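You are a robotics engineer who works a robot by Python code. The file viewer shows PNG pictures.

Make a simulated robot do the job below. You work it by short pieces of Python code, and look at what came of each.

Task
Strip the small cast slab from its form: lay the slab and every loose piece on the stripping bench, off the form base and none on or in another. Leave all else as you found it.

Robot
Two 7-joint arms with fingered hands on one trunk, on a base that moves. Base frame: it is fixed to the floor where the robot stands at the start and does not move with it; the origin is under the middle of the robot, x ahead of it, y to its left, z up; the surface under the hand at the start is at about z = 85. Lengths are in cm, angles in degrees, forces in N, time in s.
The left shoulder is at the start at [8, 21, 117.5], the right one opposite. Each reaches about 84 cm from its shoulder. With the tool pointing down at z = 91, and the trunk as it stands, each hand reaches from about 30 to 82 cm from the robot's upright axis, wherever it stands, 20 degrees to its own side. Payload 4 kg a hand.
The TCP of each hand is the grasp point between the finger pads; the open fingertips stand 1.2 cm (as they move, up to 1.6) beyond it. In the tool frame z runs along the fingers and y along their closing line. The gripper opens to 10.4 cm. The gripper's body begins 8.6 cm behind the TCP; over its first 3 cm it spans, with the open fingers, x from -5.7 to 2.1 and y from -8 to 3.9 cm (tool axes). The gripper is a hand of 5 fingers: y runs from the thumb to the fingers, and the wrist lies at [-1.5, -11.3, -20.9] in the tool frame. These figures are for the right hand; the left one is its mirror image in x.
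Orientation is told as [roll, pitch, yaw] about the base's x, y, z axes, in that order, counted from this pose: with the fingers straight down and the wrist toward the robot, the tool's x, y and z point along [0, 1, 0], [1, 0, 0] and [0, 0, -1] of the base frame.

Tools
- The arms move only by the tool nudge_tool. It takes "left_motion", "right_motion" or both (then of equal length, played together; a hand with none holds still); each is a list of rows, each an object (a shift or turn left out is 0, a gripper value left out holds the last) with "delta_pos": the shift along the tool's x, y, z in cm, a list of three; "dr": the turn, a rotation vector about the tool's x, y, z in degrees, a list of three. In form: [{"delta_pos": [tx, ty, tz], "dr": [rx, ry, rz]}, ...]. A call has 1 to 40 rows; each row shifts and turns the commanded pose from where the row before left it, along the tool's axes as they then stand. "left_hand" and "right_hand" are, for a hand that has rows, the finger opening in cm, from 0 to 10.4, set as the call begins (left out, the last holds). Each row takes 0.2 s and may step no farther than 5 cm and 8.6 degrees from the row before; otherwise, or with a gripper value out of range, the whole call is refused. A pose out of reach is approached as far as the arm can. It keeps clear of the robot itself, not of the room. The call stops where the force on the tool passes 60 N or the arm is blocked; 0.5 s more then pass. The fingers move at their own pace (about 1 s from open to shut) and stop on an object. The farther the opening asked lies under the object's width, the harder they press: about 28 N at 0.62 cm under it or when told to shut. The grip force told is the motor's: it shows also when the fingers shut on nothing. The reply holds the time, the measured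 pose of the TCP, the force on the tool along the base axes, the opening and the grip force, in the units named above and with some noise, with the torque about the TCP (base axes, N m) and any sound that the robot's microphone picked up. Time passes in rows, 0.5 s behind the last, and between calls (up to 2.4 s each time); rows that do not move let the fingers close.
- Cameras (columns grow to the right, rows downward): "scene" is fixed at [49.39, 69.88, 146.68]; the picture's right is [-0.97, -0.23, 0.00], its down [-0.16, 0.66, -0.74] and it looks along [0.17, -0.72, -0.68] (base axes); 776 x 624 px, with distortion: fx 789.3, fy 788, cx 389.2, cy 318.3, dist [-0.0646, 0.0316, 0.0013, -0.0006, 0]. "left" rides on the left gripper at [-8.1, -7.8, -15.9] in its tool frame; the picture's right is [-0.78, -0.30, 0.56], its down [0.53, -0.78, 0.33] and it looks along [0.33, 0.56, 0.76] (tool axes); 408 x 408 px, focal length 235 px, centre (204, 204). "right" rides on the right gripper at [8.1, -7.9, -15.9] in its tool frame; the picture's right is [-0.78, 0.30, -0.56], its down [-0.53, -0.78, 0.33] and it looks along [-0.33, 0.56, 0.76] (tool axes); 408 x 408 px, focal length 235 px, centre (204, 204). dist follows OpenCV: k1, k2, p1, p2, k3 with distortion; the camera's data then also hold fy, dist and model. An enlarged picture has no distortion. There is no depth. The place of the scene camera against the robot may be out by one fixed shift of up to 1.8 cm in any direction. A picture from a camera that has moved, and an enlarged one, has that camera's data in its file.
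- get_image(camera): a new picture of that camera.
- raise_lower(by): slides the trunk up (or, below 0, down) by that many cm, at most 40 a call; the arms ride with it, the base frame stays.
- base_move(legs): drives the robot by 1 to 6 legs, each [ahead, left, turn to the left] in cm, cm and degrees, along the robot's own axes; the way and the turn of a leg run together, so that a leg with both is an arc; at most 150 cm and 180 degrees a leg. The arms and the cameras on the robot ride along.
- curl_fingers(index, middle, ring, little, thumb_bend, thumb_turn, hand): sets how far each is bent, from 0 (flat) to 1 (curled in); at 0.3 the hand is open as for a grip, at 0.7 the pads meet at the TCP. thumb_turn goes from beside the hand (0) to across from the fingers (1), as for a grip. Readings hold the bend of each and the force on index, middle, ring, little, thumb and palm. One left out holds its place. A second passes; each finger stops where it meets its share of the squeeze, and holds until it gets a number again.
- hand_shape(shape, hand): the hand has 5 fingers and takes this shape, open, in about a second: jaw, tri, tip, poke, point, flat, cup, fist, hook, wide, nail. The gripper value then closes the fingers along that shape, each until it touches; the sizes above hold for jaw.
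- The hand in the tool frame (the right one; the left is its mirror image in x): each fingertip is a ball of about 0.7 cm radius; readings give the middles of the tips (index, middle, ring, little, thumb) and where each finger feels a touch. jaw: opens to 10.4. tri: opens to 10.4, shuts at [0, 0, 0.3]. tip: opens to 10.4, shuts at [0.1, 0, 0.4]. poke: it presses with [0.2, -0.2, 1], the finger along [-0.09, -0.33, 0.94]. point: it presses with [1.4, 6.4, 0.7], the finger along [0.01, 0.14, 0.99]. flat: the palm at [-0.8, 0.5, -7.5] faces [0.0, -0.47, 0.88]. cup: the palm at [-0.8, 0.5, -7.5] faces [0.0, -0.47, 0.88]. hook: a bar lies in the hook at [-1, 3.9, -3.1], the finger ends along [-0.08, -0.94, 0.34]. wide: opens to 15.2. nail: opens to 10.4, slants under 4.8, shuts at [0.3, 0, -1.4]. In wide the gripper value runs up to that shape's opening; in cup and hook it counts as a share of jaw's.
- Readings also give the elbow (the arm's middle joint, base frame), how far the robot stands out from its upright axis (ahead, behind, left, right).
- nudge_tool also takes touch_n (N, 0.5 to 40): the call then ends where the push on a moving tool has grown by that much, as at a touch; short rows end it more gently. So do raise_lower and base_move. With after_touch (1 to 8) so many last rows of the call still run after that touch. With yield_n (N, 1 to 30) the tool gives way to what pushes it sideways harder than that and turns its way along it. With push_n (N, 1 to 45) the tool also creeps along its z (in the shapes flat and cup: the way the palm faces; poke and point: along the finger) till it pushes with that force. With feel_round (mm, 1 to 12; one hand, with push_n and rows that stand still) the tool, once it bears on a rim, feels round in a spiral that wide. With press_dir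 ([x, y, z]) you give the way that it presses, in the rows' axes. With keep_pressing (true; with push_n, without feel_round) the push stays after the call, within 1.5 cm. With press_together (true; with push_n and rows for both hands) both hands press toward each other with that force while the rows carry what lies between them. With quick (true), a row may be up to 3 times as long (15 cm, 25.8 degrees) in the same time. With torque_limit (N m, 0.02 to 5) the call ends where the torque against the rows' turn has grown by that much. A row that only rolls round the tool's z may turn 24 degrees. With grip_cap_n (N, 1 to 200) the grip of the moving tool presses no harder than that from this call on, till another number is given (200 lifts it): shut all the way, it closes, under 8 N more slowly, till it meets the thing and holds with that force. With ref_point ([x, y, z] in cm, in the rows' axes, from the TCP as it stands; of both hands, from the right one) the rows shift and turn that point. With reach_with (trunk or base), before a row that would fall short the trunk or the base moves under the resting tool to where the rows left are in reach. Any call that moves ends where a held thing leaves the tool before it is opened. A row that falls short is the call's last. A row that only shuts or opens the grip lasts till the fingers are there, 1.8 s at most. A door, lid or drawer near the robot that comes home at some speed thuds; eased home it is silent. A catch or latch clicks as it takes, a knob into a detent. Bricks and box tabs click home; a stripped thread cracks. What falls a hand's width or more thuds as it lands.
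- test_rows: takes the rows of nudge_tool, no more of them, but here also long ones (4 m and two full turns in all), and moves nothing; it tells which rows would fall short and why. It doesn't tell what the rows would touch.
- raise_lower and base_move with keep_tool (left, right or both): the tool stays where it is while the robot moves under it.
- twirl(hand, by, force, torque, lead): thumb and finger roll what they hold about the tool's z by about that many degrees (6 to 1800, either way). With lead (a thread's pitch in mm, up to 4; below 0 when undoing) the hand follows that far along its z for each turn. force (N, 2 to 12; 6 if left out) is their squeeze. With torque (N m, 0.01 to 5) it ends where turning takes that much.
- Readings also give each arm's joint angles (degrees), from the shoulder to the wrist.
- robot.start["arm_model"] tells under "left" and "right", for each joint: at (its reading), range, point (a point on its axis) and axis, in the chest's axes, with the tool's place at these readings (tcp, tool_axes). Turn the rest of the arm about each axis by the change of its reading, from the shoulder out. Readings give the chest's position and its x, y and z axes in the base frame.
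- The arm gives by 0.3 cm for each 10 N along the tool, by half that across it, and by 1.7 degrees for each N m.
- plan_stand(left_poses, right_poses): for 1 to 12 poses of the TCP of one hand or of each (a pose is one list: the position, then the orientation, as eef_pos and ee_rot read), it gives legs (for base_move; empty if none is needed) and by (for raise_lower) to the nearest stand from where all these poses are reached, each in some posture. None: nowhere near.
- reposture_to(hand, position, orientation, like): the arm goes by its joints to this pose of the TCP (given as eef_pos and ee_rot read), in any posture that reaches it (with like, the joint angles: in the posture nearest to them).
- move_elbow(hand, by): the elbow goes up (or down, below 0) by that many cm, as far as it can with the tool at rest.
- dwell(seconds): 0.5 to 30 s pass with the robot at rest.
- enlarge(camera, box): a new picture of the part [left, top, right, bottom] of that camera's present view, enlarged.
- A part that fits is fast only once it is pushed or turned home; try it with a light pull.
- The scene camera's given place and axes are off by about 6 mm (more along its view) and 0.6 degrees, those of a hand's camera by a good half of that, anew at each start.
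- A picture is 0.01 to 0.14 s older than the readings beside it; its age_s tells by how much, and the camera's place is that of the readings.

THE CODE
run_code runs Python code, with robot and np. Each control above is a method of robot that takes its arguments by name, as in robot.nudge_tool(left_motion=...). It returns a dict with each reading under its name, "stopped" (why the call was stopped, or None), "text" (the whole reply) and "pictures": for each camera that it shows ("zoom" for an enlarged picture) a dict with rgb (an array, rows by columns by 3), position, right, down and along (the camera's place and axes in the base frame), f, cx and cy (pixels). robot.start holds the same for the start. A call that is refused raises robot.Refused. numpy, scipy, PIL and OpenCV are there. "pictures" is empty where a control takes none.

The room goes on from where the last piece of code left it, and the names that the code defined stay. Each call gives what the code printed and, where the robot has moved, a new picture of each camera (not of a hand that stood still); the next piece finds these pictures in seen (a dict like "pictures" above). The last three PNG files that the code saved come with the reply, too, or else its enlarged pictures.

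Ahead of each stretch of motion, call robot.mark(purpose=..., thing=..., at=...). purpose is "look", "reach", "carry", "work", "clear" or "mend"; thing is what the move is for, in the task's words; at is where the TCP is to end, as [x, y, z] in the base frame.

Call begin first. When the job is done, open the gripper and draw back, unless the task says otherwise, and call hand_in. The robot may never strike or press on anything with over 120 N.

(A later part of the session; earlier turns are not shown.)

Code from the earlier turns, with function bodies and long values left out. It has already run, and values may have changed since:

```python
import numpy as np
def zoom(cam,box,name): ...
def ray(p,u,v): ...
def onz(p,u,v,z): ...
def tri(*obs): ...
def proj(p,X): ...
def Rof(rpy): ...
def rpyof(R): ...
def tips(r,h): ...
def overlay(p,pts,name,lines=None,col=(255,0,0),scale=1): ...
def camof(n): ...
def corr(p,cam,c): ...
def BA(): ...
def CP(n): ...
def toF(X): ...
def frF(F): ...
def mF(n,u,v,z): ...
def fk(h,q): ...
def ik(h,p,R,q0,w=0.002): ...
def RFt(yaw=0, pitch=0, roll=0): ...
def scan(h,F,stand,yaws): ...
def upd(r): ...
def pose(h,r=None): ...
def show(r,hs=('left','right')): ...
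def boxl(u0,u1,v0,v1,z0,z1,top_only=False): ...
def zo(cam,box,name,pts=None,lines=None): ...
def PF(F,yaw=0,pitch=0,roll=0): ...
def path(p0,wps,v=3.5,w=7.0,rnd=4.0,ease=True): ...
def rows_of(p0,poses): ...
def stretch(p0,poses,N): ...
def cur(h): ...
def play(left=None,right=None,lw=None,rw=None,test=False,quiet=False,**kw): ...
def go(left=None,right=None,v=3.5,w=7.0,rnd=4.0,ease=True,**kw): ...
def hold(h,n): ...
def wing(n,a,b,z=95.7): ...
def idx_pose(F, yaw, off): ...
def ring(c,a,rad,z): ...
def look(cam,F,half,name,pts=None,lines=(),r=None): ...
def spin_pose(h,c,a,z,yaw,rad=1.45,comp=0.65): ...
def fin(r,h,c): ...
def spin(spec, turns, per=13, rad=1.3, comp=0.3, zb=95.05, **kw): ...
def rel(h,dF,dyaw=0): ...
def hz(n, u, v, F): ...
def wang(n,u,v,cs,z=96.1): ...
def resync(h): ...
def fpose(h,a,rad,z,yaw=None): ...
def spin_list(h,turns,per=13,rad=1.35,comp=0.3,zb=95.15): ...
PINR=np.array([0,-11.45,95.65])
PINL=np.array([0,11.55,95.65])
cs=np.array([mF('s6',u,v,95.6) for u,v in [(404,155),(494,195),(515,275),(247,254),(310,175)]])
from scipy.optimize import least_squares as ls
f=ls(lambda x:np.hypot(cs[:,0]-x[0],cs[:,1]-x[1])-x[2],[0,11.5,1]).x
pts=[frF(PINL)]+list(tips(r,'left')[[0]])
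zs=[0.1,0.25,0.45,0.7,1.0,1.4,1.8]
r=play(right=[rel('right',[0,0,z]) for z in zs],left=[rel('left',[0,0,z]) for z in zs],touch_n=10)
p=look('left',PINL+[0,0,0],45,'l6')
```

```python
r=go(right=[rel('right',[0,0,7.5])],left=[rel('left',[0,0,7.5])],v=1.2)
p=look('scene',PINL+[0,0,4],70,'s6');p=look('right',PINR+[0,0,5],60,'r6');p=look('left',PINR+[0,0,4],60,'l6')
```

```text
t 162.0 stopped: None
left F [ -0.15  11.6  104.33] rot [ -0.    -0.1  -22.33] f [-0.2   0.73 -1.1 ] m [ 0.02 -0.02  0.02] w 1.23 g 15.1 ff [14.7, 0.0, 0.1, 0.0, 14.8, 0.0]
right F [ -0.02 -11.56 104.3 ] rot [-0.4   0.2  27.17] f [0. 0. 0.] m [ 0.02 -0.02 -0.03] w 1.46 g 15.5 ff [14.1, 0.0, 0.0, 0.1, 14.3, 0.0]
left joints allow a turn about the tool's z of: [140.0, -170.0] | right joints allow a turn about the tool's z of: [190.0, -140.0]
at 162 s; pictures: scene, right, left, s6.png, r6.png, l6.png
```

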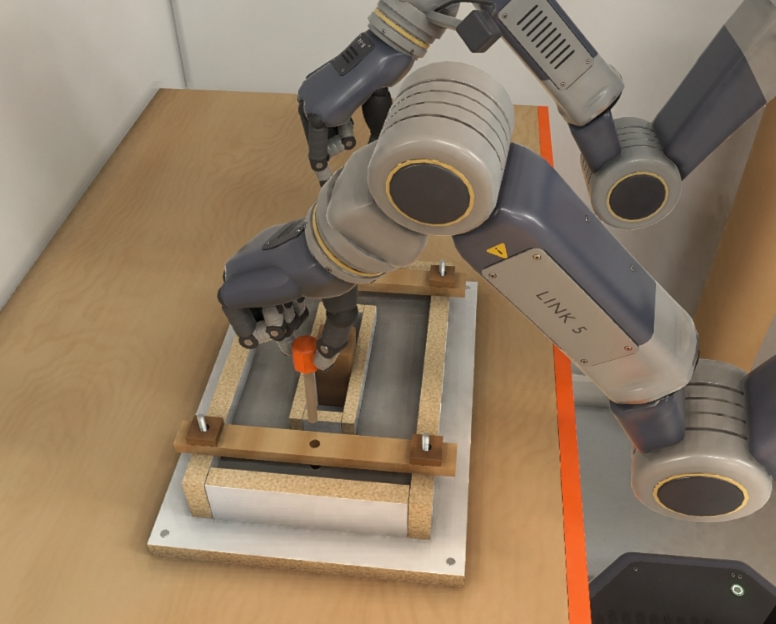

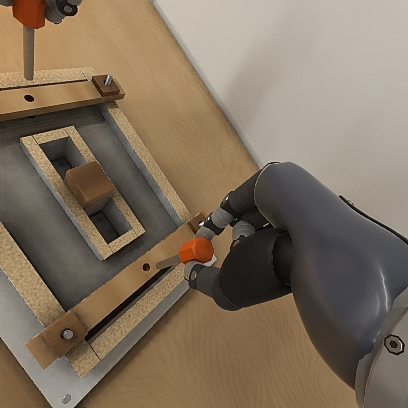

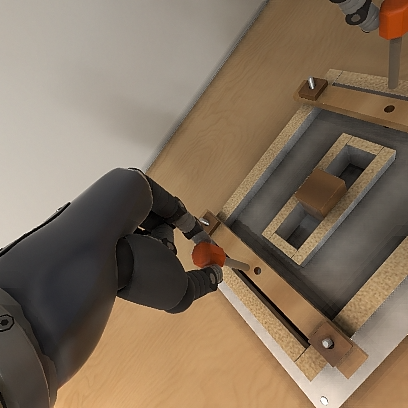

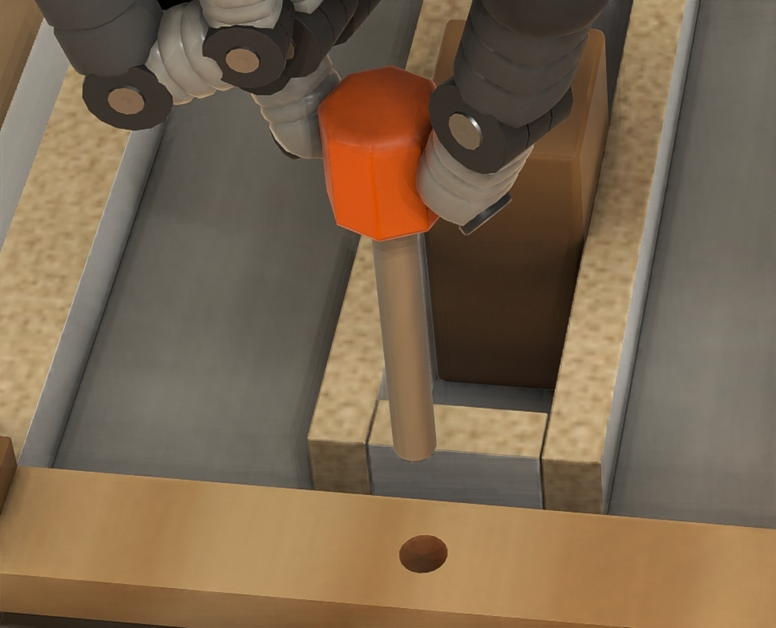

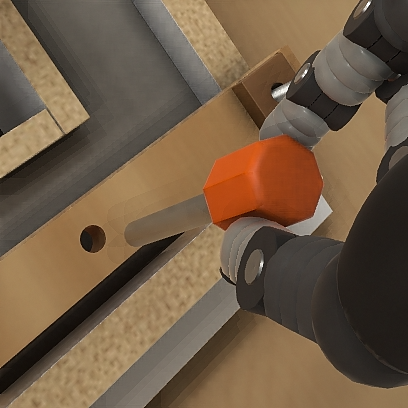

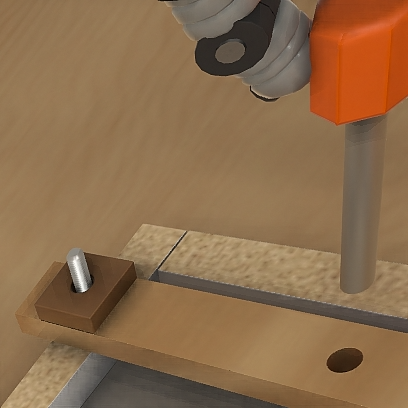

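```python
print(hz('s6',414,444,[0,11.6,0]))
resync('left');resync('right')
def pinpose(sg,psi,roll,dz=0,k=1.0):  # sg=-1 right, +1 left
    T=np.array([-16,sg*38.5,85.0+0.35*np.sin(np.radians(psi))+dz]);Lp=7.7
    h0=Lp*np.sin(np.radians(33))
    P=T+[0,sg*(h0+k*(Lp*np.sin(np.radians(psi))-h0)),Lp*np.cos(np.radians(psi))]
    R=RFt(0,0,-sg*roll);return (frF(P)-R@np.array([0,0,0.4]),R)
robot.mark(purpose='carry',thing='both pins',at=list(pinpose(-1,85,20)[0]))
WR=[PF([-6,-27,104.5],15,0,10),pinpose(-1,33,33,6),pinpose(-1,33,33,0.5)]
WL=[PF([-6,27,104.5],-15,0,-10),pinpose(1,33,33,6),pinpose(1,33,33,0.5)]
t=go(right=WR+[pinpose(-1,85,20)],left=WL+[pinpose(1,85,20)],test=True)
if 'every row' in t['text']:
    r=go(right=WR,left=WL,rnd=6,grip_cap_n=6)
    print(r['left_joint angles'],r['right_joint angles'],r['left_elbow'],r['right_elbow'])
    p=look('scene',[-16,-42,88],50,'s6');p=look('left',[-16,40,87],60,'l6')
```

```text
96.19050985823739
16 every row is in reach
left fingertips at the last pose, as now bent (base frame): [[45.3, 62.2, 86.0], [43.5, 64.9, 91.5], [43.1, 66.8, 91.7], [42.7, 68.0, 91.7], [42.3, 61.9, 86.1]]
right fingertips at the last pose, as now bent (base frame): [[57.9, -29.1, 86.0], [56.7, -32.3, 91.6], [56.7, -34.0, 91.6], [56.8, -35.4, 91.7], [54.9, -29.6, 86.0]]
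t 165.5 stopped: None
left F [-15.91  43.06  92.3 ] rot [-33.1    0.1   -0.03] f [-0.51 -0.03 -0.5 ] m [-0.01  0.01 -0.01] w 1.3 g 6.4 ff [6.7, 0.0, 0.1, 0.0, 6.7, 0.0]
right F [-16.05 -42.84  92.43] rot [33.1  -0.1  -0.03] f [ 0.28 -0.14 -0.2 ] m [ 0.01 -0.01  0.03] w 1.51 g 6.0 ff [6.0, 0.0, 0.0, 0.0, 6.0, 0.0]
left joints allow a turn about the tool's z of: [80.0, -80.0] | right joints allow a turn about the tool's z of: [80.0, -80.0]
[52.6, 26.0, 12.6, 81.0, 44.7, -109.6, -38.0] [53.5, 25.4, 12.5, 81.8, 45.2, -109.7, -38.0] [23.51, 42.95, 99.02] [31.49, -15.83, 98.74]
at 165 s; pictures: scene, right, left, s6.png, l6.png
```

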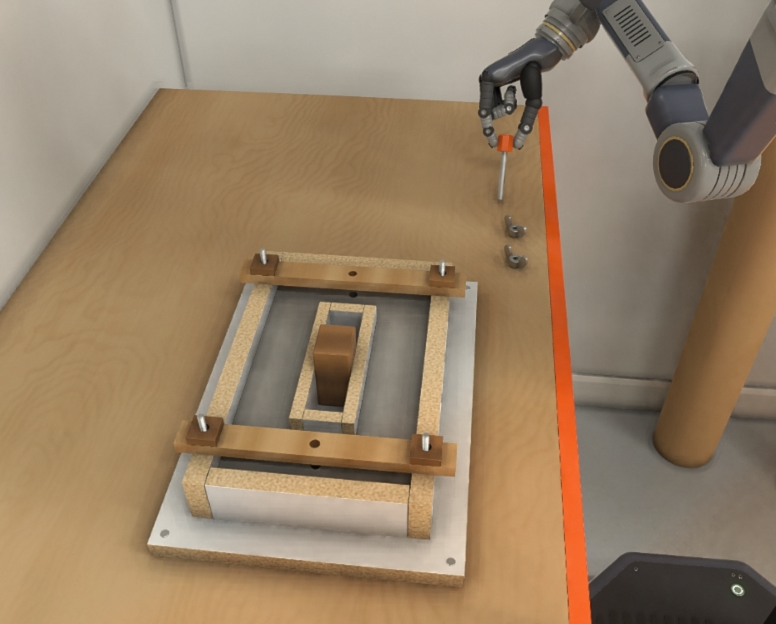

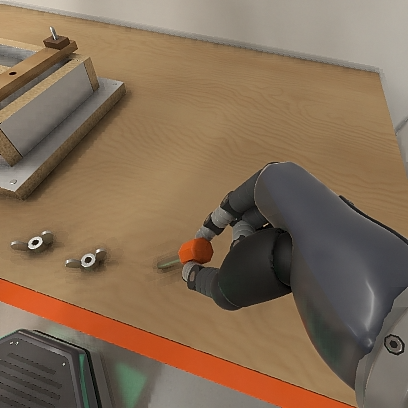

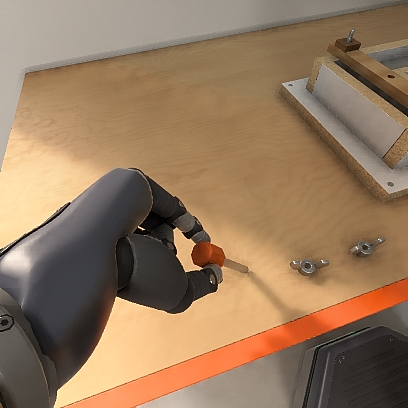

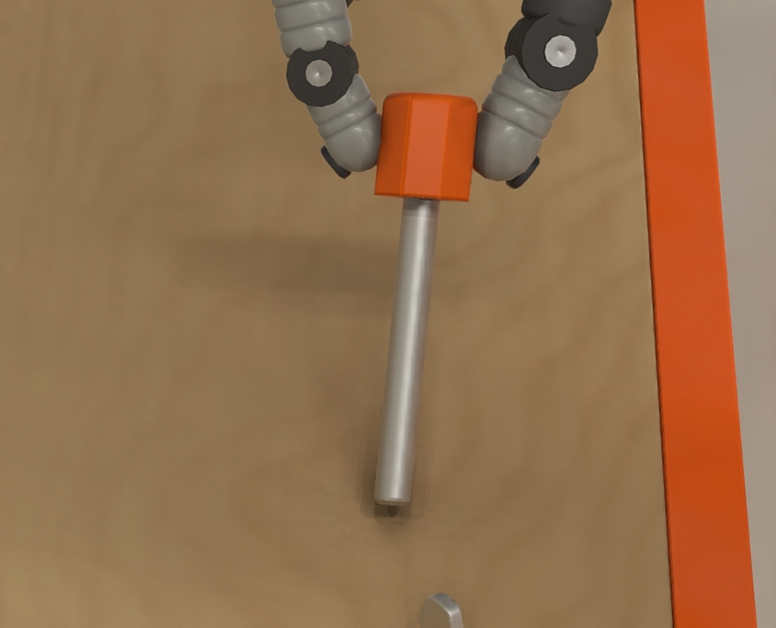

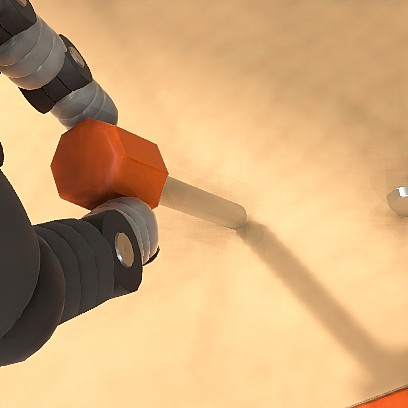

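```python
resync('left');resync('right')
ps=np.linspace(33,83.5,14);ro=np.linspace(33,22,14)
r=play(right=[pinpose(-1,a,b,0,1.1) for a,b in zip(ps,ro)],left=[pinpose(1,a,b,0,1.1) for a,b in zip(ps,ro)],touch_n=6)
print(toF(tips(r,'right'))[[0,4]],toF(tips(r,'left'))[[0,4]])
p=look('scene',[-16,-43,86],50,'s6');p=look('left',[-16,43,86],60,'l6');p=look('right',[-16,-43,86],60,'r6')
```

```text
t 168.9 stopped: None
left F [-15.98  46.65  86.66] rot [-21.9    0.1   -0.13] f [0.31 0.77 0.5 ] m [-0.02 -0.01  0.  ] w 1.35 g 6.1 ff [6.6, 0.0, 0.1, 0.0, 6.7, 0.0]
right F [-15.88 -46.71  86.61] rot [21.9  -0.2   0.07] f [-0.23  0.54 -0.4 ] m [0.01 0.03 0.  ] w 1.28 g 6.0 ff [5.8, 0.0, 0.0, 0.1, 5.9, 0.1]
left joints allow a turn about the tool's z of: [90.0, -200.0] | right joints allow a turn about the tool's z of: [200.0, -90.0]
[[-14.42 -46.58  86.19]
 [-17.6  -46.56  86.31]] [[-14.72  46.43  86.23]
 [-17.8   46.53  86.36]]
at 169 s; pictures: scene, right, left, s6.png, l6.png, r6.png
```

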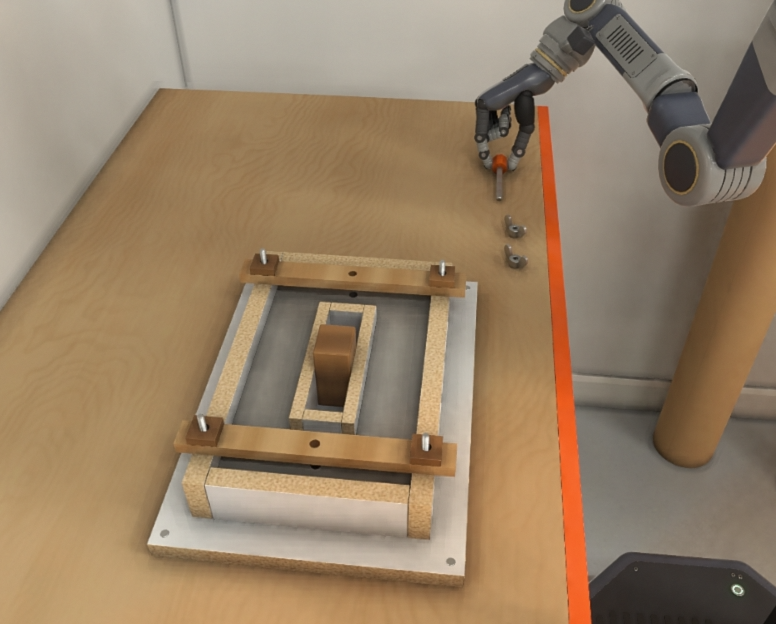

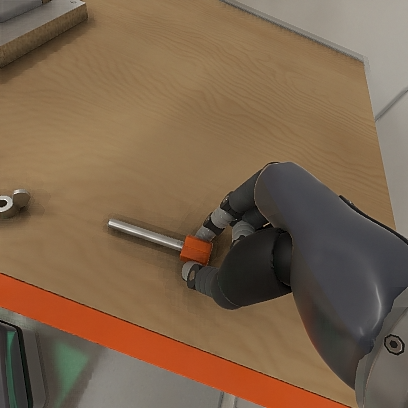

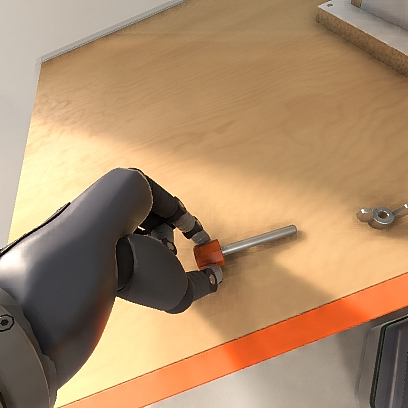

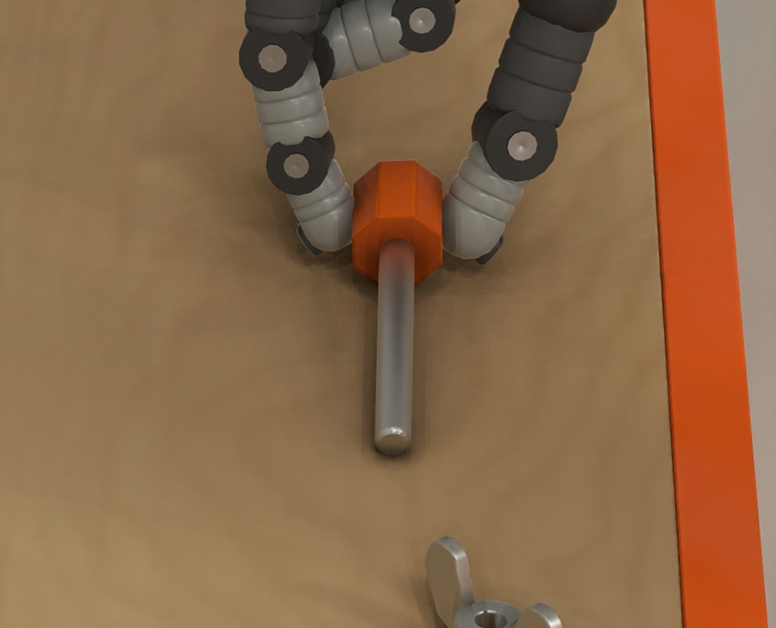

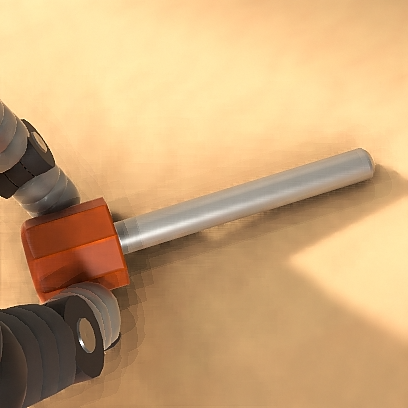

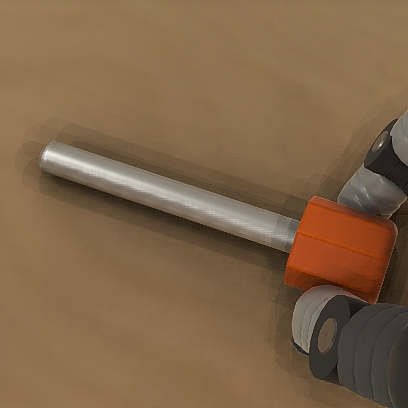

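```python
resync('left');resync('right')
r=play(right=[rel('right',[0,0,-0.22])],left=[rel('left',[0,0,-0.22])],touch_n=3,quiet=True)
if r['stopped']: resync('left');resync('right')
robot.mark(purpose='clear',thing='both pins',at=list(rel('right',[0,0,4])[0]))
r=play(right=hold('right',1)+[rel('right',[0,0,0.1]),rel('right',[0,0,0.4])],left=hold('left',1)+[rel('left',[0,0,0.1]),rel('left',[0,0,0.4])],rw=4.0,lw=4.0,quiet=True)
robot.mark(purpose='reach',thing='the two cross bars with their blocks',at=list(frF([-9.5,-11.5,93.9])))
WR=[PF([-15.8,-46.7,97],12,0,14),PF([-11,-17,102],80),PF([-9.6,-12.5,101],90)]
WL=[PF([-15.8,46.7,97],-12,0,-14),PF([-11,17,102],-80),PF([-9.6,12.5,101],-90)]
t=go(right=WR+[PF([-9.6,-11.5,94],90)],left=WL+[PF([-9.6,11.5,94],-90)],test=True)
if 'every row' in t['text']:
    r=go(right=WR,left=WL,rnd=6)
    r=upd(robot.hand_shape(shape='tri',hand='right'));r=upd(robot.hand_shape(shape='tri',hand='left'))
    print(r['text'])
```

```text
18 every row is in reach
left fingertips at the last pose, as now bent (base frame): [[55.4, 25.8, 93.7], [55.9, 29.0, 98.8], [57.4, 29.5, 99.6], [58.6, 29.8, 100.3], [54.7, 31.3, 93.8]]
right fingertips at the last pose, as now bent (base frame): [[57.8, 8.5, 93.6], [59.1, 5.6, 98.8], [60.8, 5.5, 99.5], [61.9, 5.6, 100.2], [58.5, 3.1, 93.7]]
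t 175.4 stopped: None
left F [ -9.71  12.45 101.2 ] rot [  0.1    0.1  -90.03] f [-0.33 -0.96  0.4 ] m [ 0.01 -0.02 -0.01] w 4.06 g 0.0 ff [0.1, 0.1, 0.0, 0.0, 0.0, 0.1]
right F [ -9.52 -12.57 101.03] rot [ 0.   -0.3  89.97] f [-0.32  0.65 -0.3 ] m [0.02 0.01 0.01] w 3.83 g 0.1 ff [0.1, 0.0, 0.1, 0.0, 0.0, 0.1]
left joints allow a turn about the tool's z of: [140.0, -110.0] | right joints allow a turn about the tool's z of: [110.0, -140.0]
t: 177.2
left_eef_pos: [54.83, 29.56, 101.2]
left_ee_rot: [0.2, 0.0, -82.2]
left_wrist_force: [-0.1, -0.1, 0.8]
left_moment: [0.0, 0.01, 0.01]
left_width: 9.19
left_finger_force: 0.1
left_shape: tri
left_bend: [0.31, 0.35, 0.95, 0.96, 0.36, 0.98]
left_finger forces: [0.0, 0.0, 0.1, 0.1, 0.0, 0.0]
left_fingertips: [[-0.77, 5.81, 0.42], [0.94, 5.26, 0.39], [2.5, -0.7, -5.54], [3.71, -0.8, -6.3], [-0.03, -5.82, 0.05]]
left_joint angles: [39.1, 48.1, -51.4, 94.3, 75.9, -100.4, -51.9]
left_elbow: [31.09, 50.01, 105.6]
right_eef_pos: [58.39, 4.75, 101.07]
right_ee_rot: [0.1, -0.2, 97.7]
right_wrist_force: [-0.2, -0.9, 1.0]
right_moment: [0.03, 0.02, -0.02]
right_width: 10.32
right_finger_force: 0.1
right_shape: tri
right_bend: [0.33, 0.3, 0.95, 0.96, 0.33, 0.97]
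right_finger forces: [0.0, 0.0, 0.1, 0.1, 0.0, 0.1]
right_fingertips: [[0.86, 5.38, 0.35], [-0.86, 5.91, 0.44], [-2.44, -0.69, -5.53], [-3.52, -0.77, -6.19], [-0.02, -5.99, 0.15]]
right_joint angles: [41.1, 49.3, -53.5, 94.0, 77.7, -99.2, -52.0]
right_elbow: [40.97, -21.89, 106.24]
trunk travel left (down, up): [-64.1, 19.9]
robot x, y, heading: [12.7, 11.67, 7.8]
stands out: [50.9, 27.0, 43.0, 44.0]
chest position: [12.84, 11.46, 126.46]
chest axes: [[0.9904, 0.1379, -0.0026], [-0.1379, 0.9905, 0.0], [0.0026, 0.0003, 1.0]]
at 177 s; pictures: scene, right, left
```

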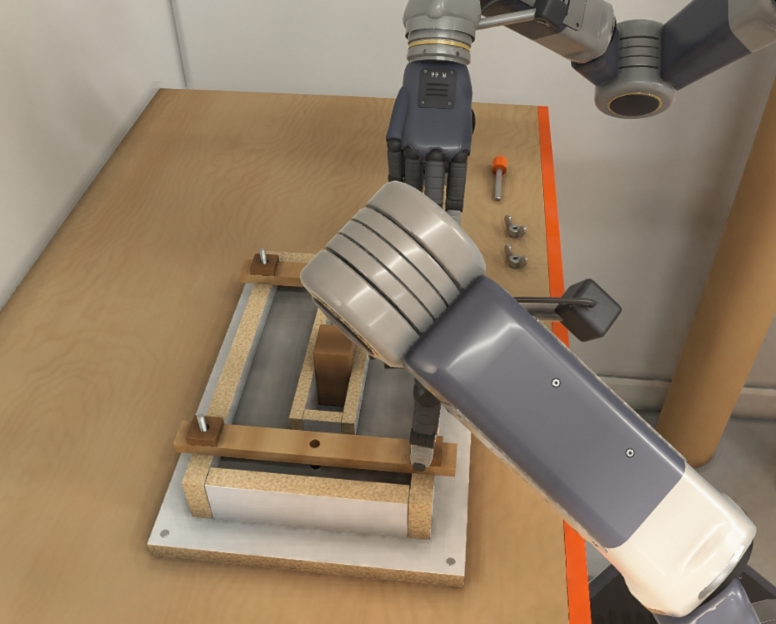

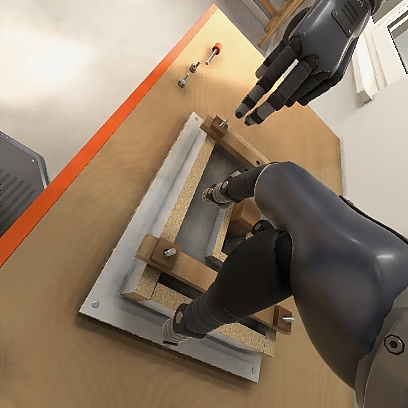

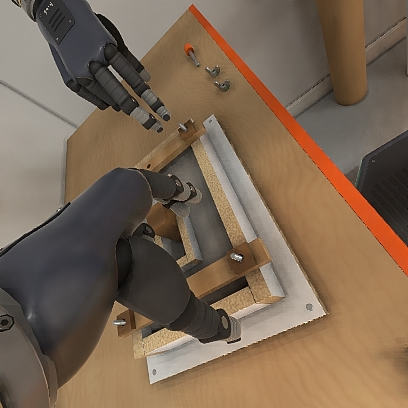

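```python
def sq(c,hw,hv,z): 
    P=[frF([c[0]+a*hw,c[1]+b*hv,z]) for a,b in [(-1,-1),(1,-1),(1,1),(-1,1)]];return [(P[i],P[(i+1)%4]) for i in range(4)]
p=look('right',[-9.5,-11.5,93.5],35,'r6',[],sq([-9.5,-11.5],1.27,1.27,93.83))
p=look('left',[-9.5,11.5,93.5],35,'l6',[],sq([-9.5,11.5],1.27,1.27,93.83))
p=look('scene',[9.5,11.5,93.5],35,'s6',[],sq([9.5,11.5],1.27,1.27,93.83))
```

```text
at 180 s; pictures: r6.png, l6.png, s6.png
```

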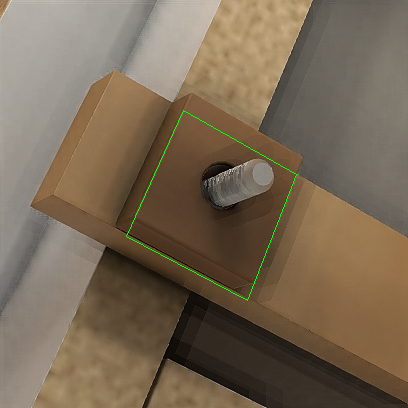

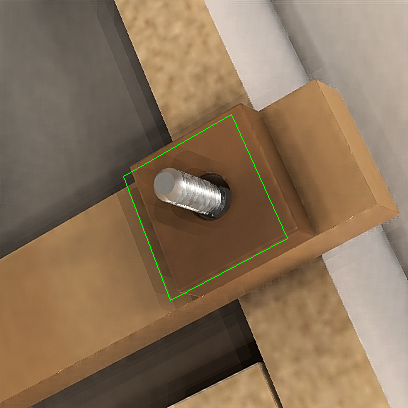

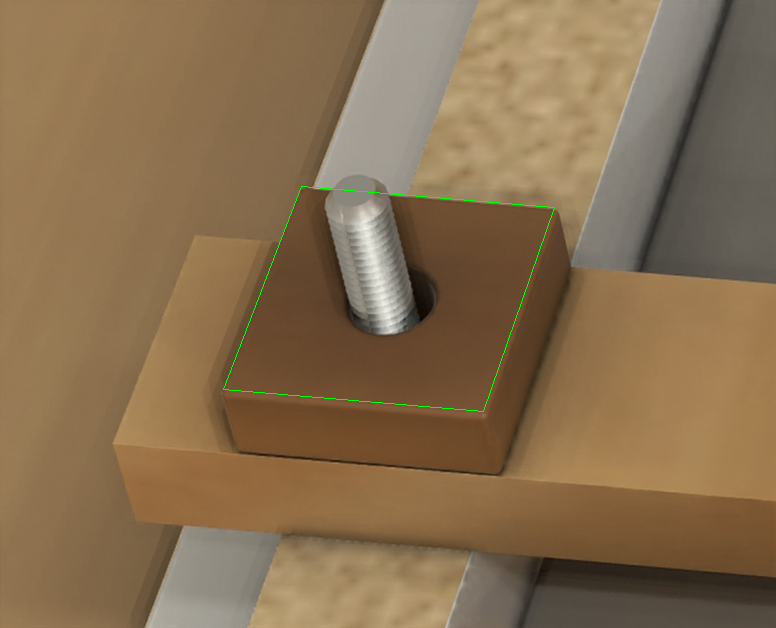

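```python
resync('left');resync('right')
r=go(right=[PF([-9.55,-11.4,97],90),PF([-9.55,-11.4,93.88],90)],left=[PF([-9.6,11.45,97],-90),PF([-9.6,11.45,93.88],-90)],v=1.8,rw=4.4,lw=4.4,rnd=2)
r=play(left=hold('left',1),right=hold('right',1),lw=0,rw=0,grip_cap_n=10)
print(toF(tips(r,'right'))[[0,1,4]],toF(tips(r,'left'))[[0,1,4]])
robot.mark(purpose='carry',thing='near blocks of the bars',at=list(rel('right',[0,0,4])[0]))
zs=[0.15,0.35,0.6,0.9]
r=play(right=[rel('right',[0,0,z]) for z in zs],left=[rel('left',[0,0,z]) for z in zs],touch_n=5)
p=look('right',[-9.5,-11.5,93.5],50,'r6');p=look('left',[-9.5,11.5,93.5],50,'l6');p=look('scene',[-7,11.5,93.5],70,'s6')
```

```text
t 183.3 stopped: None
left F [-9.47 11.23 93.78] rot [  0.     0.   -89.93] f [ 0.62  0.12 -0.6 ] m [ 0.02 -0.    0.01] w 4.37 g 0.0 ff [0.0, 0.0, 0.0, 0.0, 0.1, 0.0]
right F [ -9.66 -11.16  93.74] rot [ 0.1  -0.2  89.97] f [ 0.32  0.16 -0.1 ] m [-0.03 -0.01  0.01] w 4.36 g 0.1 ff [0.1, 0.0, 0.1, 0.1, 0.0, 0.0]
left joints allow a turn about the tool's z of: [140.0, -130.0] | right joints allow a turn about the tool's z of: [130.0, -140.0]
t 185.0 stopped: None
left F [-9.46 11.34 93.76] rot [  0.     0.   -89.93] f [-0.47  0.27  0.3 ] m [-0.02  0.01 -0.01] w 2.09 g 10.2 ff [4.7, 4.1, 0.1, 0.0, 10.0, 0.0]
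right F [ -9.66 -11.16  93.79] rot [ 0.1  -0.2  89.97] f [0.13 0.99 0.1 ] m [-0.01 -0.03  0.01] w 2.07 g 9.8 ff [5.7, 4.7, 0.1, 0.0, 10.2, 0.0]
left joints allow a turn about the tool's z of: [140.0, -130.0] | right joints allow a turn about the tool's z of: [130.0, -140.0]
[[-10.5   -9.68  93.46]
 [ -8.78  -9.54  93.4 ]
 [ -9.7  -13.16  93.49]] [[-10.37   9.72  93.38]
 [ -8.66   9.63  93.39]
 [ -9.41  13.22  93.5 ]]
t 186.3 stopped: None
left F [-9.71 11.44 94.73] rot [  0.     0.   -89.93] f [ 1.09  0.56 -0.4 ] m [ 0.02  0.01 -0.03] w 2.15 g 10.4 ff [4.6, 4.5, 0.0, 0.0, 9.8, 0.0]
right F [ -9.57 -11.29  94.68] rot [ 0.1  -0.2  89.97] f [-0.05  0.41  0.3 ] m [-0.01  0.    0.02] w 2.03 g 9.6 ff [5.5, 4.5, 0.0, 0.0, 10.2, 0.0]
left joints allow a turn about the tool's z of: [140.0, -130.0] | right joints allow a turn about the tool's z of: [130.0, -140.0]
at 186 s; pictures: scene, right, left, r6.png, l6.png, s6.png
```

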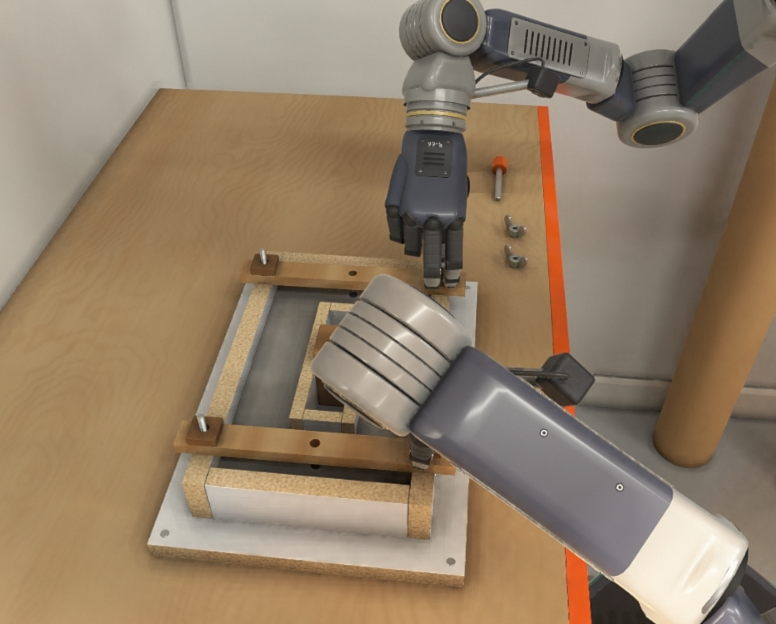

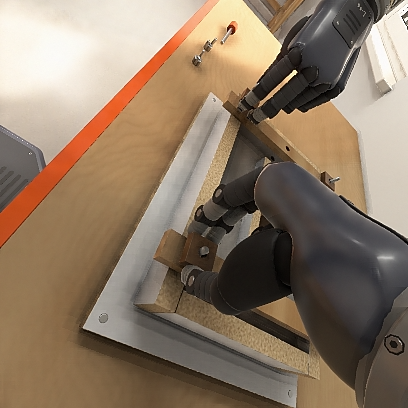

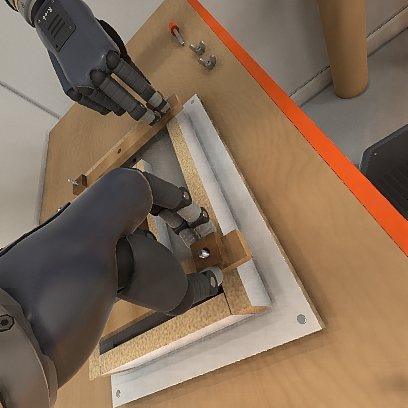

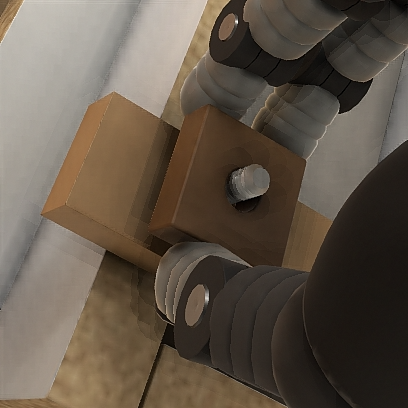

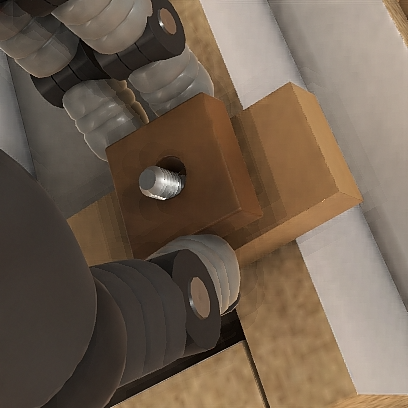

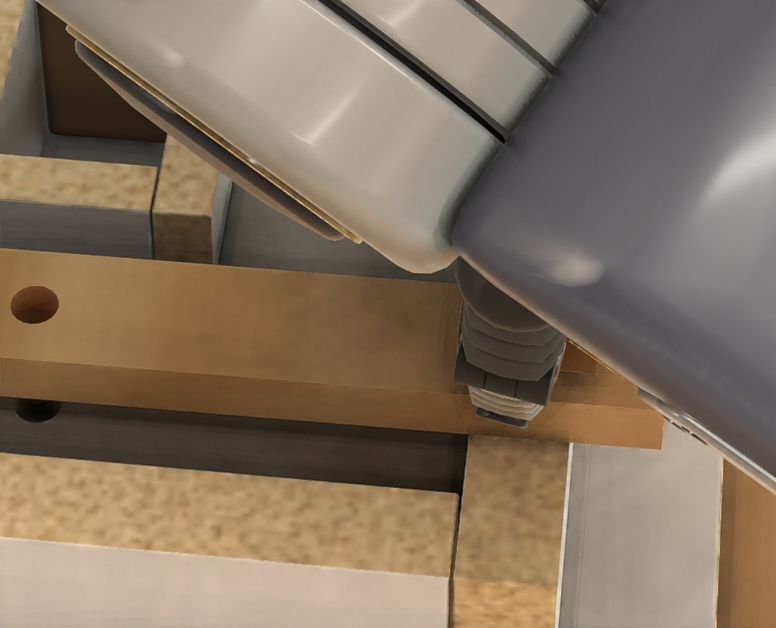

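```python
resync('left');resync('right')
robot.mark(purpose='carry',thing='near washer blocks',at=list(frF([-18.3,-11.5,86.2])))
WR=[rel('right',[0,0,3.6]),PF([-18.3,-12,98],80),PF([-18.3,-12,87.4],75)]
WL=[rel('left',[0,0,3.6]),PF([-18.3,12,98],-80),PF([-18.3,12,87.4],-75)]
t=go(right=WR,left=WL,test=True)
if 'every row' in t['text']:
    r=play(right=[rel('right',[0,0,z]) for z in (0.4,1.0)]+path(rel('right',[0,0,1.0]),WR,v=2.5,rnd=2.0),left=[rel('left',[0,0,z]) for z in (0.4,1.0)]+path(rel('left',[0,0,1.0]),WL,v=2.5,rnd=2.0))
    resync('left');resync('right')
    r=go(right=[PF([-18.3,-12,86.12],75)],left=[PF([-18.3,12,86.12],-75)],v=0.45,ease=False,touch_n=3)
    print(r['left_joint angles'],r['right_joint angles'])
```

```text
8 every row is in reach
left fingertips at the last pose, as now bent (base frame): [[46.4, 26.1, 87.0], [48.1, 26.7, 87.0], [48.7, 29.2, 94.0], [49.8, 29.8, 94.5], [45.9, 29.7, 87.1]]
right fingertips at the last pose, as now bent (base frame): [[48.8, 5.7, 87.0], [50.7, 5.6, 87.0], [52.0, 3.3, 93.9], [53.2, 3.1, 94.4], [49.3, 2.1, 87.1]]
t 189.3 stopped: None
left F [-18.08  11.91  87.48] rot [  0.2    0.2  -75.03] f [-0.73  0.6   0.2 ] m [-0.02  0.02  0.  ] w 2.12 g 9.7 ff [4.8, 4.7, 0.0, 0.0, 9.5, 0.0]
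right F [-18.41 -12.13  87.5 ] rot [ 0.3   0.2  75.07] f [ 0.09 -0.11  0.1 ] m [-0.   -0.02  0.01] w 2.01 g 10.1 ff [6.0, 4.1, 0.0, 0.1, 10.1, 0.1]
left joints allow a turn about the tool's z of: [180.0, -90.0] | right joints allow a turn about the tool's z of: [90.0, -180.0]
t 190.8 stopped: stopped in row 4 (left hand): the force on the tool changed by as much as was asked; the commanded pose now lies on the row's line, as far along as the tool got
left F [-18.4   12.04  86.31] rot [ -0.1   -0.2  -75.13] f [ 0.99 -0.13  1.1 ] m [ 0.05 -0.01 -0.02] w 2.19 g 10.3 ff [5.0, 4.9, 0.0, 0.1, 11.0, 0.0]
right F [-18.14 -11.76  86.21] rot [-0.1   0.   75.07] f [0.66 0.41 0.6 ] m [ 0.01 -0.04 -0.05] w 2.0 g 9.9 ff [6.6, 4.7, 0.0, 0.1, 10.8, 0.1]
left joints allow a turn about the tool's z of: [180.0, -90.0] | right joints allow a turn about the tool's z of: [90.0, -180.0] | stopped in row 4 (left hand): the force on the tool changed by as much as was asked; the commanded pose now lies on the row's line, as far along as the tool got
[76.4, 0.5, -71.8, 106.7, 37.3, -97.4, -71.7] [82.8, 0.4, -77.8, 106.9, 37.0, -97.4, -71.8]
at 191 s; pictures: scene, right, left
```

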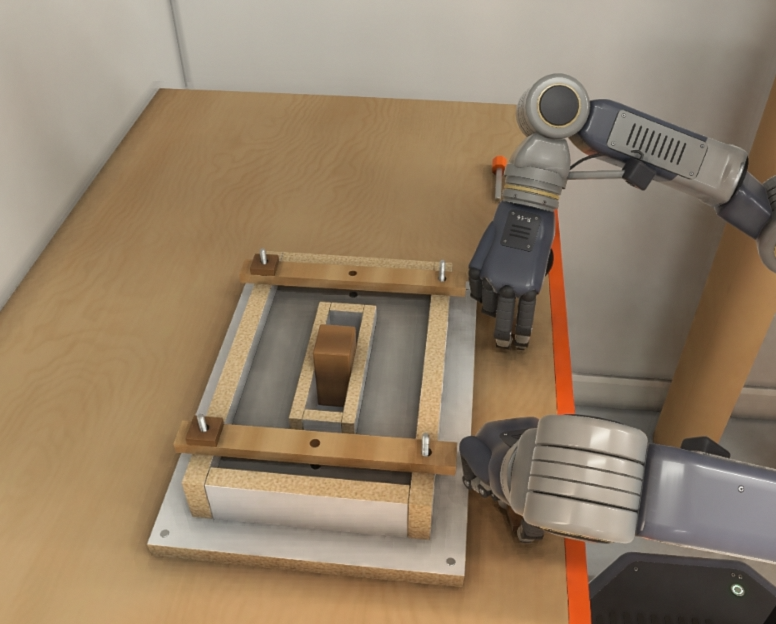

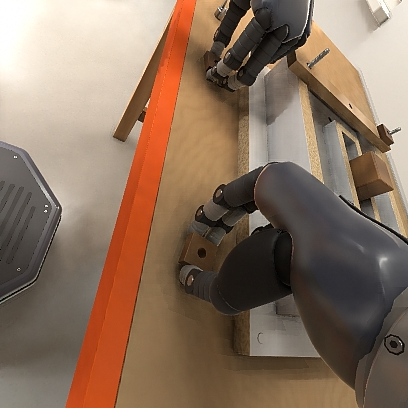

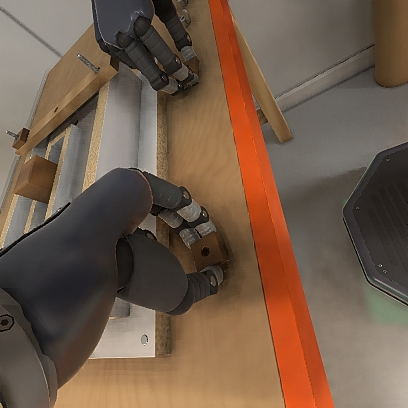

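```python
resync('left');resync('right')
def letgo(hs,w,what,up=(0,0.1,0.3),**kw):
    robot.mark(purpose='clear',thing=what,at=list(rel(hs[0],[0,0,4])[0]))
    a={h:[rel(h,[0,0,z]) for z in up] for h in hs}
    for h in hs: a[h[0]+'w']=w
    return play(**a,quiet=True,**kw)
r=letgo(['right','left'],4.4,'near washer blocks')
robot.mark(purpose='reach',thing='far washer blocks',at=list(frF([9.5,-11.5,93.85])))
WR=[PF([-18.6,-11.9,90],75),PF([-18.6,-11.9,101],75),PF([9.5,-11.45,102],84),PF([9.5,-11.45,96.2],84)]
WL=[PF([-18.6,11.9,90],-75),PF([-18.6,11.9,101],-75),PF([9.4,11.5,102],-84),PF([9.4,11.5,96.2],-84)]
t=go(right=WR+[PF([9.5,-11.45,93.8],84)],left=WL+[PF([9.4,11.5,93.8],-84)],test=True)
if 'every row' in t['text']:
    r=go(right=WR,left=WL,rnd=4)
    print(r['left_joint angles'],r['right_joint angles'])
    p=look('right',[9.5,-11.5,93.5],45,'r6',tips(r,'right')[[0,1]],sq([9.5,-11.5],1.27,1.27,93.83))
    p=look('left',[9.5,11.5,93.5],45,'l6',tips(r,'left')[[0,1]],sq([9.5,11.5],1.27,1.27,93.83))
```

```text
16 every row is in reach
left fingertips at the last pose, as now bent (base frame): [[73.8, 28.3, 93.3], [75.6, 28.5, 93.2], [76.2, 32.5, 99.2], [77.3, 32.9, 99.8], [73.3, 33.8, 93.3]]
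right fingertips at the last pose, as now bent (base frame): [[76.0, 11.0, 93.5], [77.7, 11.1, 93.5], [79.5, 7.5, 99.5], [80.6, 7.4, 100.1], [77.1, 5.2, 93.6]]
t 196.9 stopped: None
left F [ 9.47 11.42 96.36] rot [  0.     0.2  -83.83] f [-0.42 -0.85  0.7 ] m [-0.01  0.   -0.02] w 4.46 g 0.0 ff [0.0, 0.0, 0.1, 0.0, 0.1, 0.1]
right F [  9.37 -11.69  96.42] rot [-0.3   0.3  83.77] f [-0.87 -1.19 -0.4 ] m [ 0.03 -0.01  0.02] w 4.47 g 0.1 ff [0.0, 0.1, 0.1, 0.0, 0.0, 0.0]
left joints allow a turn about the tool's z of: [10.0, -180.0] | right joints allow a turn about the tool's z of: [180.0, -20.0]
[13.4, 68.5, -44.6, 33.4, 76.5, -83.4, -75.8] [15.6, 67.7, -46.3, 36.5, 77.2, -83.3, -74.5]
at 197 s; pictures: scene, right, left, r6.png, l6.png
```

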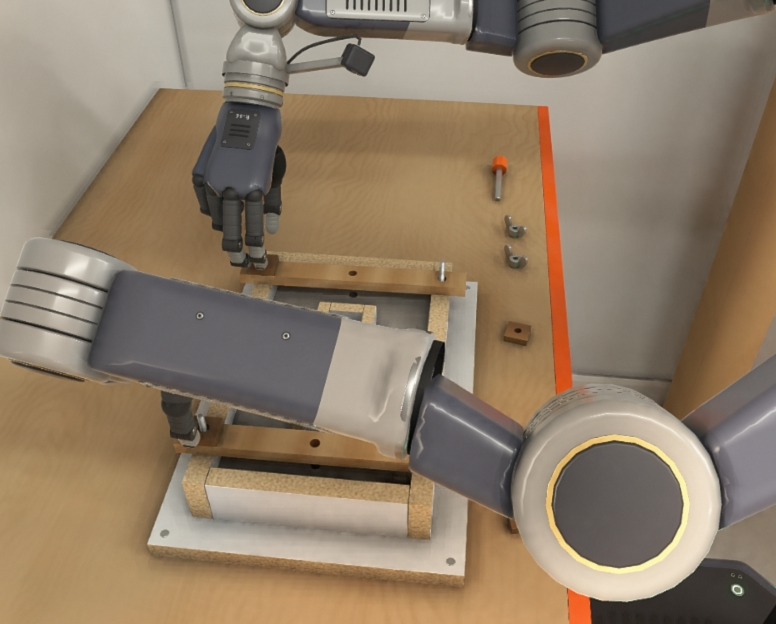

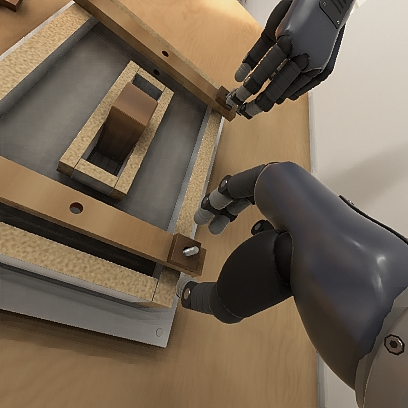

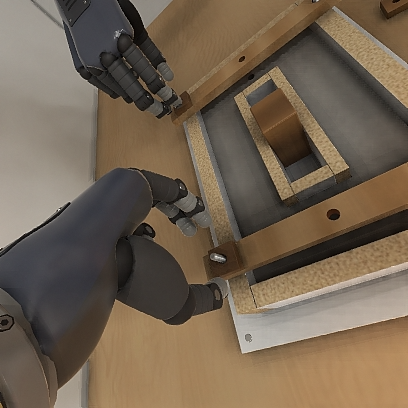

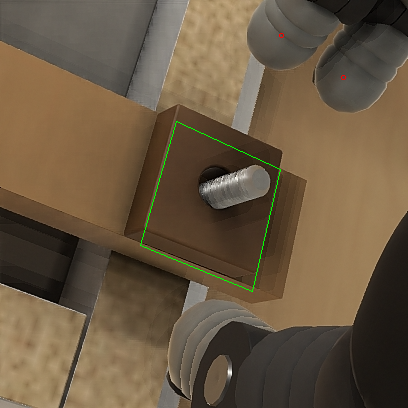

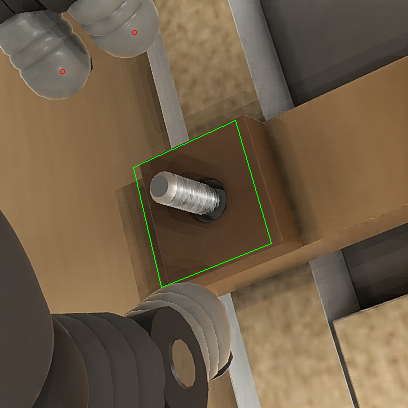

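```python
resync('left');resync('right')
r=go(right=[PF([9.45,-11.25,93.85],85)],left=[PF([9.45,11.55,93.85],-85)],v=1.2,quiet=True)
r=play(left=hold('left',1),right=hold('right',1),lw=0,rw=0,grip_cap_n=10)
robot.mark(purpose='carry',thing='far washer blocks',at=list(frF([-18.3,-18.3,86.2])))
zs=[0.2,0.5,1.0,1.5,2.0]
r=play(right=[rel('right',[0,0,z]) for z in zs],left=[rel('left',[0,0,z]) for z in zs],touch_n=5)
p=look('right',[9.5,-11.5,95],50,'r6');p=look('left',[9.5,11.5,95],50,'l6')
if not r['stopped'] and min(r['left_width'],r['right_width'])>1.6:
    r=go(right=[rel('right',[0,0,3.2]),PF([-18.3,-18.3,100],55),PF([-18.3,-18.3,87.4],50)],left=[rel('left',[0,0,3.2]),PF([-18.3,18.5,100],-55),PF([-18.3,18.5,87.4],-50)],rnd=4)
    resync('left');resync('right')
    r=go(right=[PF([-18.3,-18.3,86.15],50)],left=[PF([-18.3,18.5,86.15],-50)],v=0.45,ease=False,touch_n=3)
```

```text
t 200.0 stopped: None
left F [ 9.48 11.64 93.64] rot [ -0.1   -0.4  -84.73] f [ 0.14 -0.42  0.9 ] m [0.01 0.03 0.01] w 2.21 g 9.1 ff [5.0, 4.7, 0.0, 0.1, 8.5, 0.0]
right F [  9.42 -11.1   93.8 ] rot [ 0.   -0.1  84.87] f [ 0.34 -0.45  0.9 ] m [0.   0.01 0.04] w 2.1 g 10.5 ff [4.9, 4.0, 0.0, 0.0, 9.0, 0.1]
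left joints allow a turn about the tool's z of: [10.0, -180.0] | right joints allow a turn about the tool's z of: [180.0, -10.0]
t 201.7 stopped: None
left F [ 9.54 11.5  95.42] rot [ -0.3   -0.3  -85.13] f [ 0.58 -0.18  0.2 ] m [-0.   -0.02 -0.02] w 2.09 g 10.0 ff [4.7, 4.1, 0.0, 0.1, 8.8, 0.0]
right F [  9.52 -11.24  95.9 ] rot [-0.1  -0.1  84.87] f [-0.24 -0.27 -0.2 ] m [-0.02 -0.03  0.04] w 2.11 g 10.2 ff [4.9, 4.1, 0.0, 0.1, 8.9, 0.0]
left joints allow a turn about the tool's z of: [10.0, -180.0] | right joints allow a turn about the tool's z of: [180.0, -10.0]
t 205.5 stopped: None
left F [-18.19  18.63  87.19] rot [ -0.3   -0.1  -50.13] f [ 0.36 -0.35 -0.2 ] m [0.   0.01 0.03] w 2.08 g 10.2 ff [4.6, 4.2, 0.0, 0.1, 8.8, 0.1]
right F [-18.33 -18.41  87.28] rot [ 0.2  -0.1  50.07] f [ 0.24  0.27 -0.1 ] m [ 0.02 -0.01  0.  ] w 1.95 g 10.1 ff [4.8, 4.2, 0.0, 0.0, 9.1, 0.0]
left joints allow a turn about the tool's z of: [200.0, -80.0] | right joints allow a turn about the tool's z of: [80.0, -200.0]
t 206.9 stopped: stopped in row 3 (left hand): the force on the tool changed by as much as was asked; the commanded pose now lies on the row's line, as far along as the tool got
left F [-18.28  18.57  86.15] rot [  0.1    0.   -50.13] f [ 1.18 -0.26  2.1 ] m [ 0.03  0.02 -0.04] w 2.1 g 10.0 ff [4.5, 4.8, 0.0, 0.0, 10.6, 0.0]
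right F [-18.31 -18.08  86.37] rot [-0.    0.1  50.17] f [-0.1   0.01  0.4 ] m [ 0.04 -0.02  0.02] w 2.13 g 9.9 ff [5.7, 3.7, 0.0, 0.0, 9.5, 0.0]
left joints allow a turn about the tool's z of: [200.0, -80.0] | right joints allow a turn about the tool's z of: [80.0, -200.0] | stopped in row 3 (left hand): the force on the tool changed by as much as was asked; the commanded pose now lies on the row's line, as far along as the tool got
at 207 s; pictures: scene, right, left, r6.png, l6.png
```

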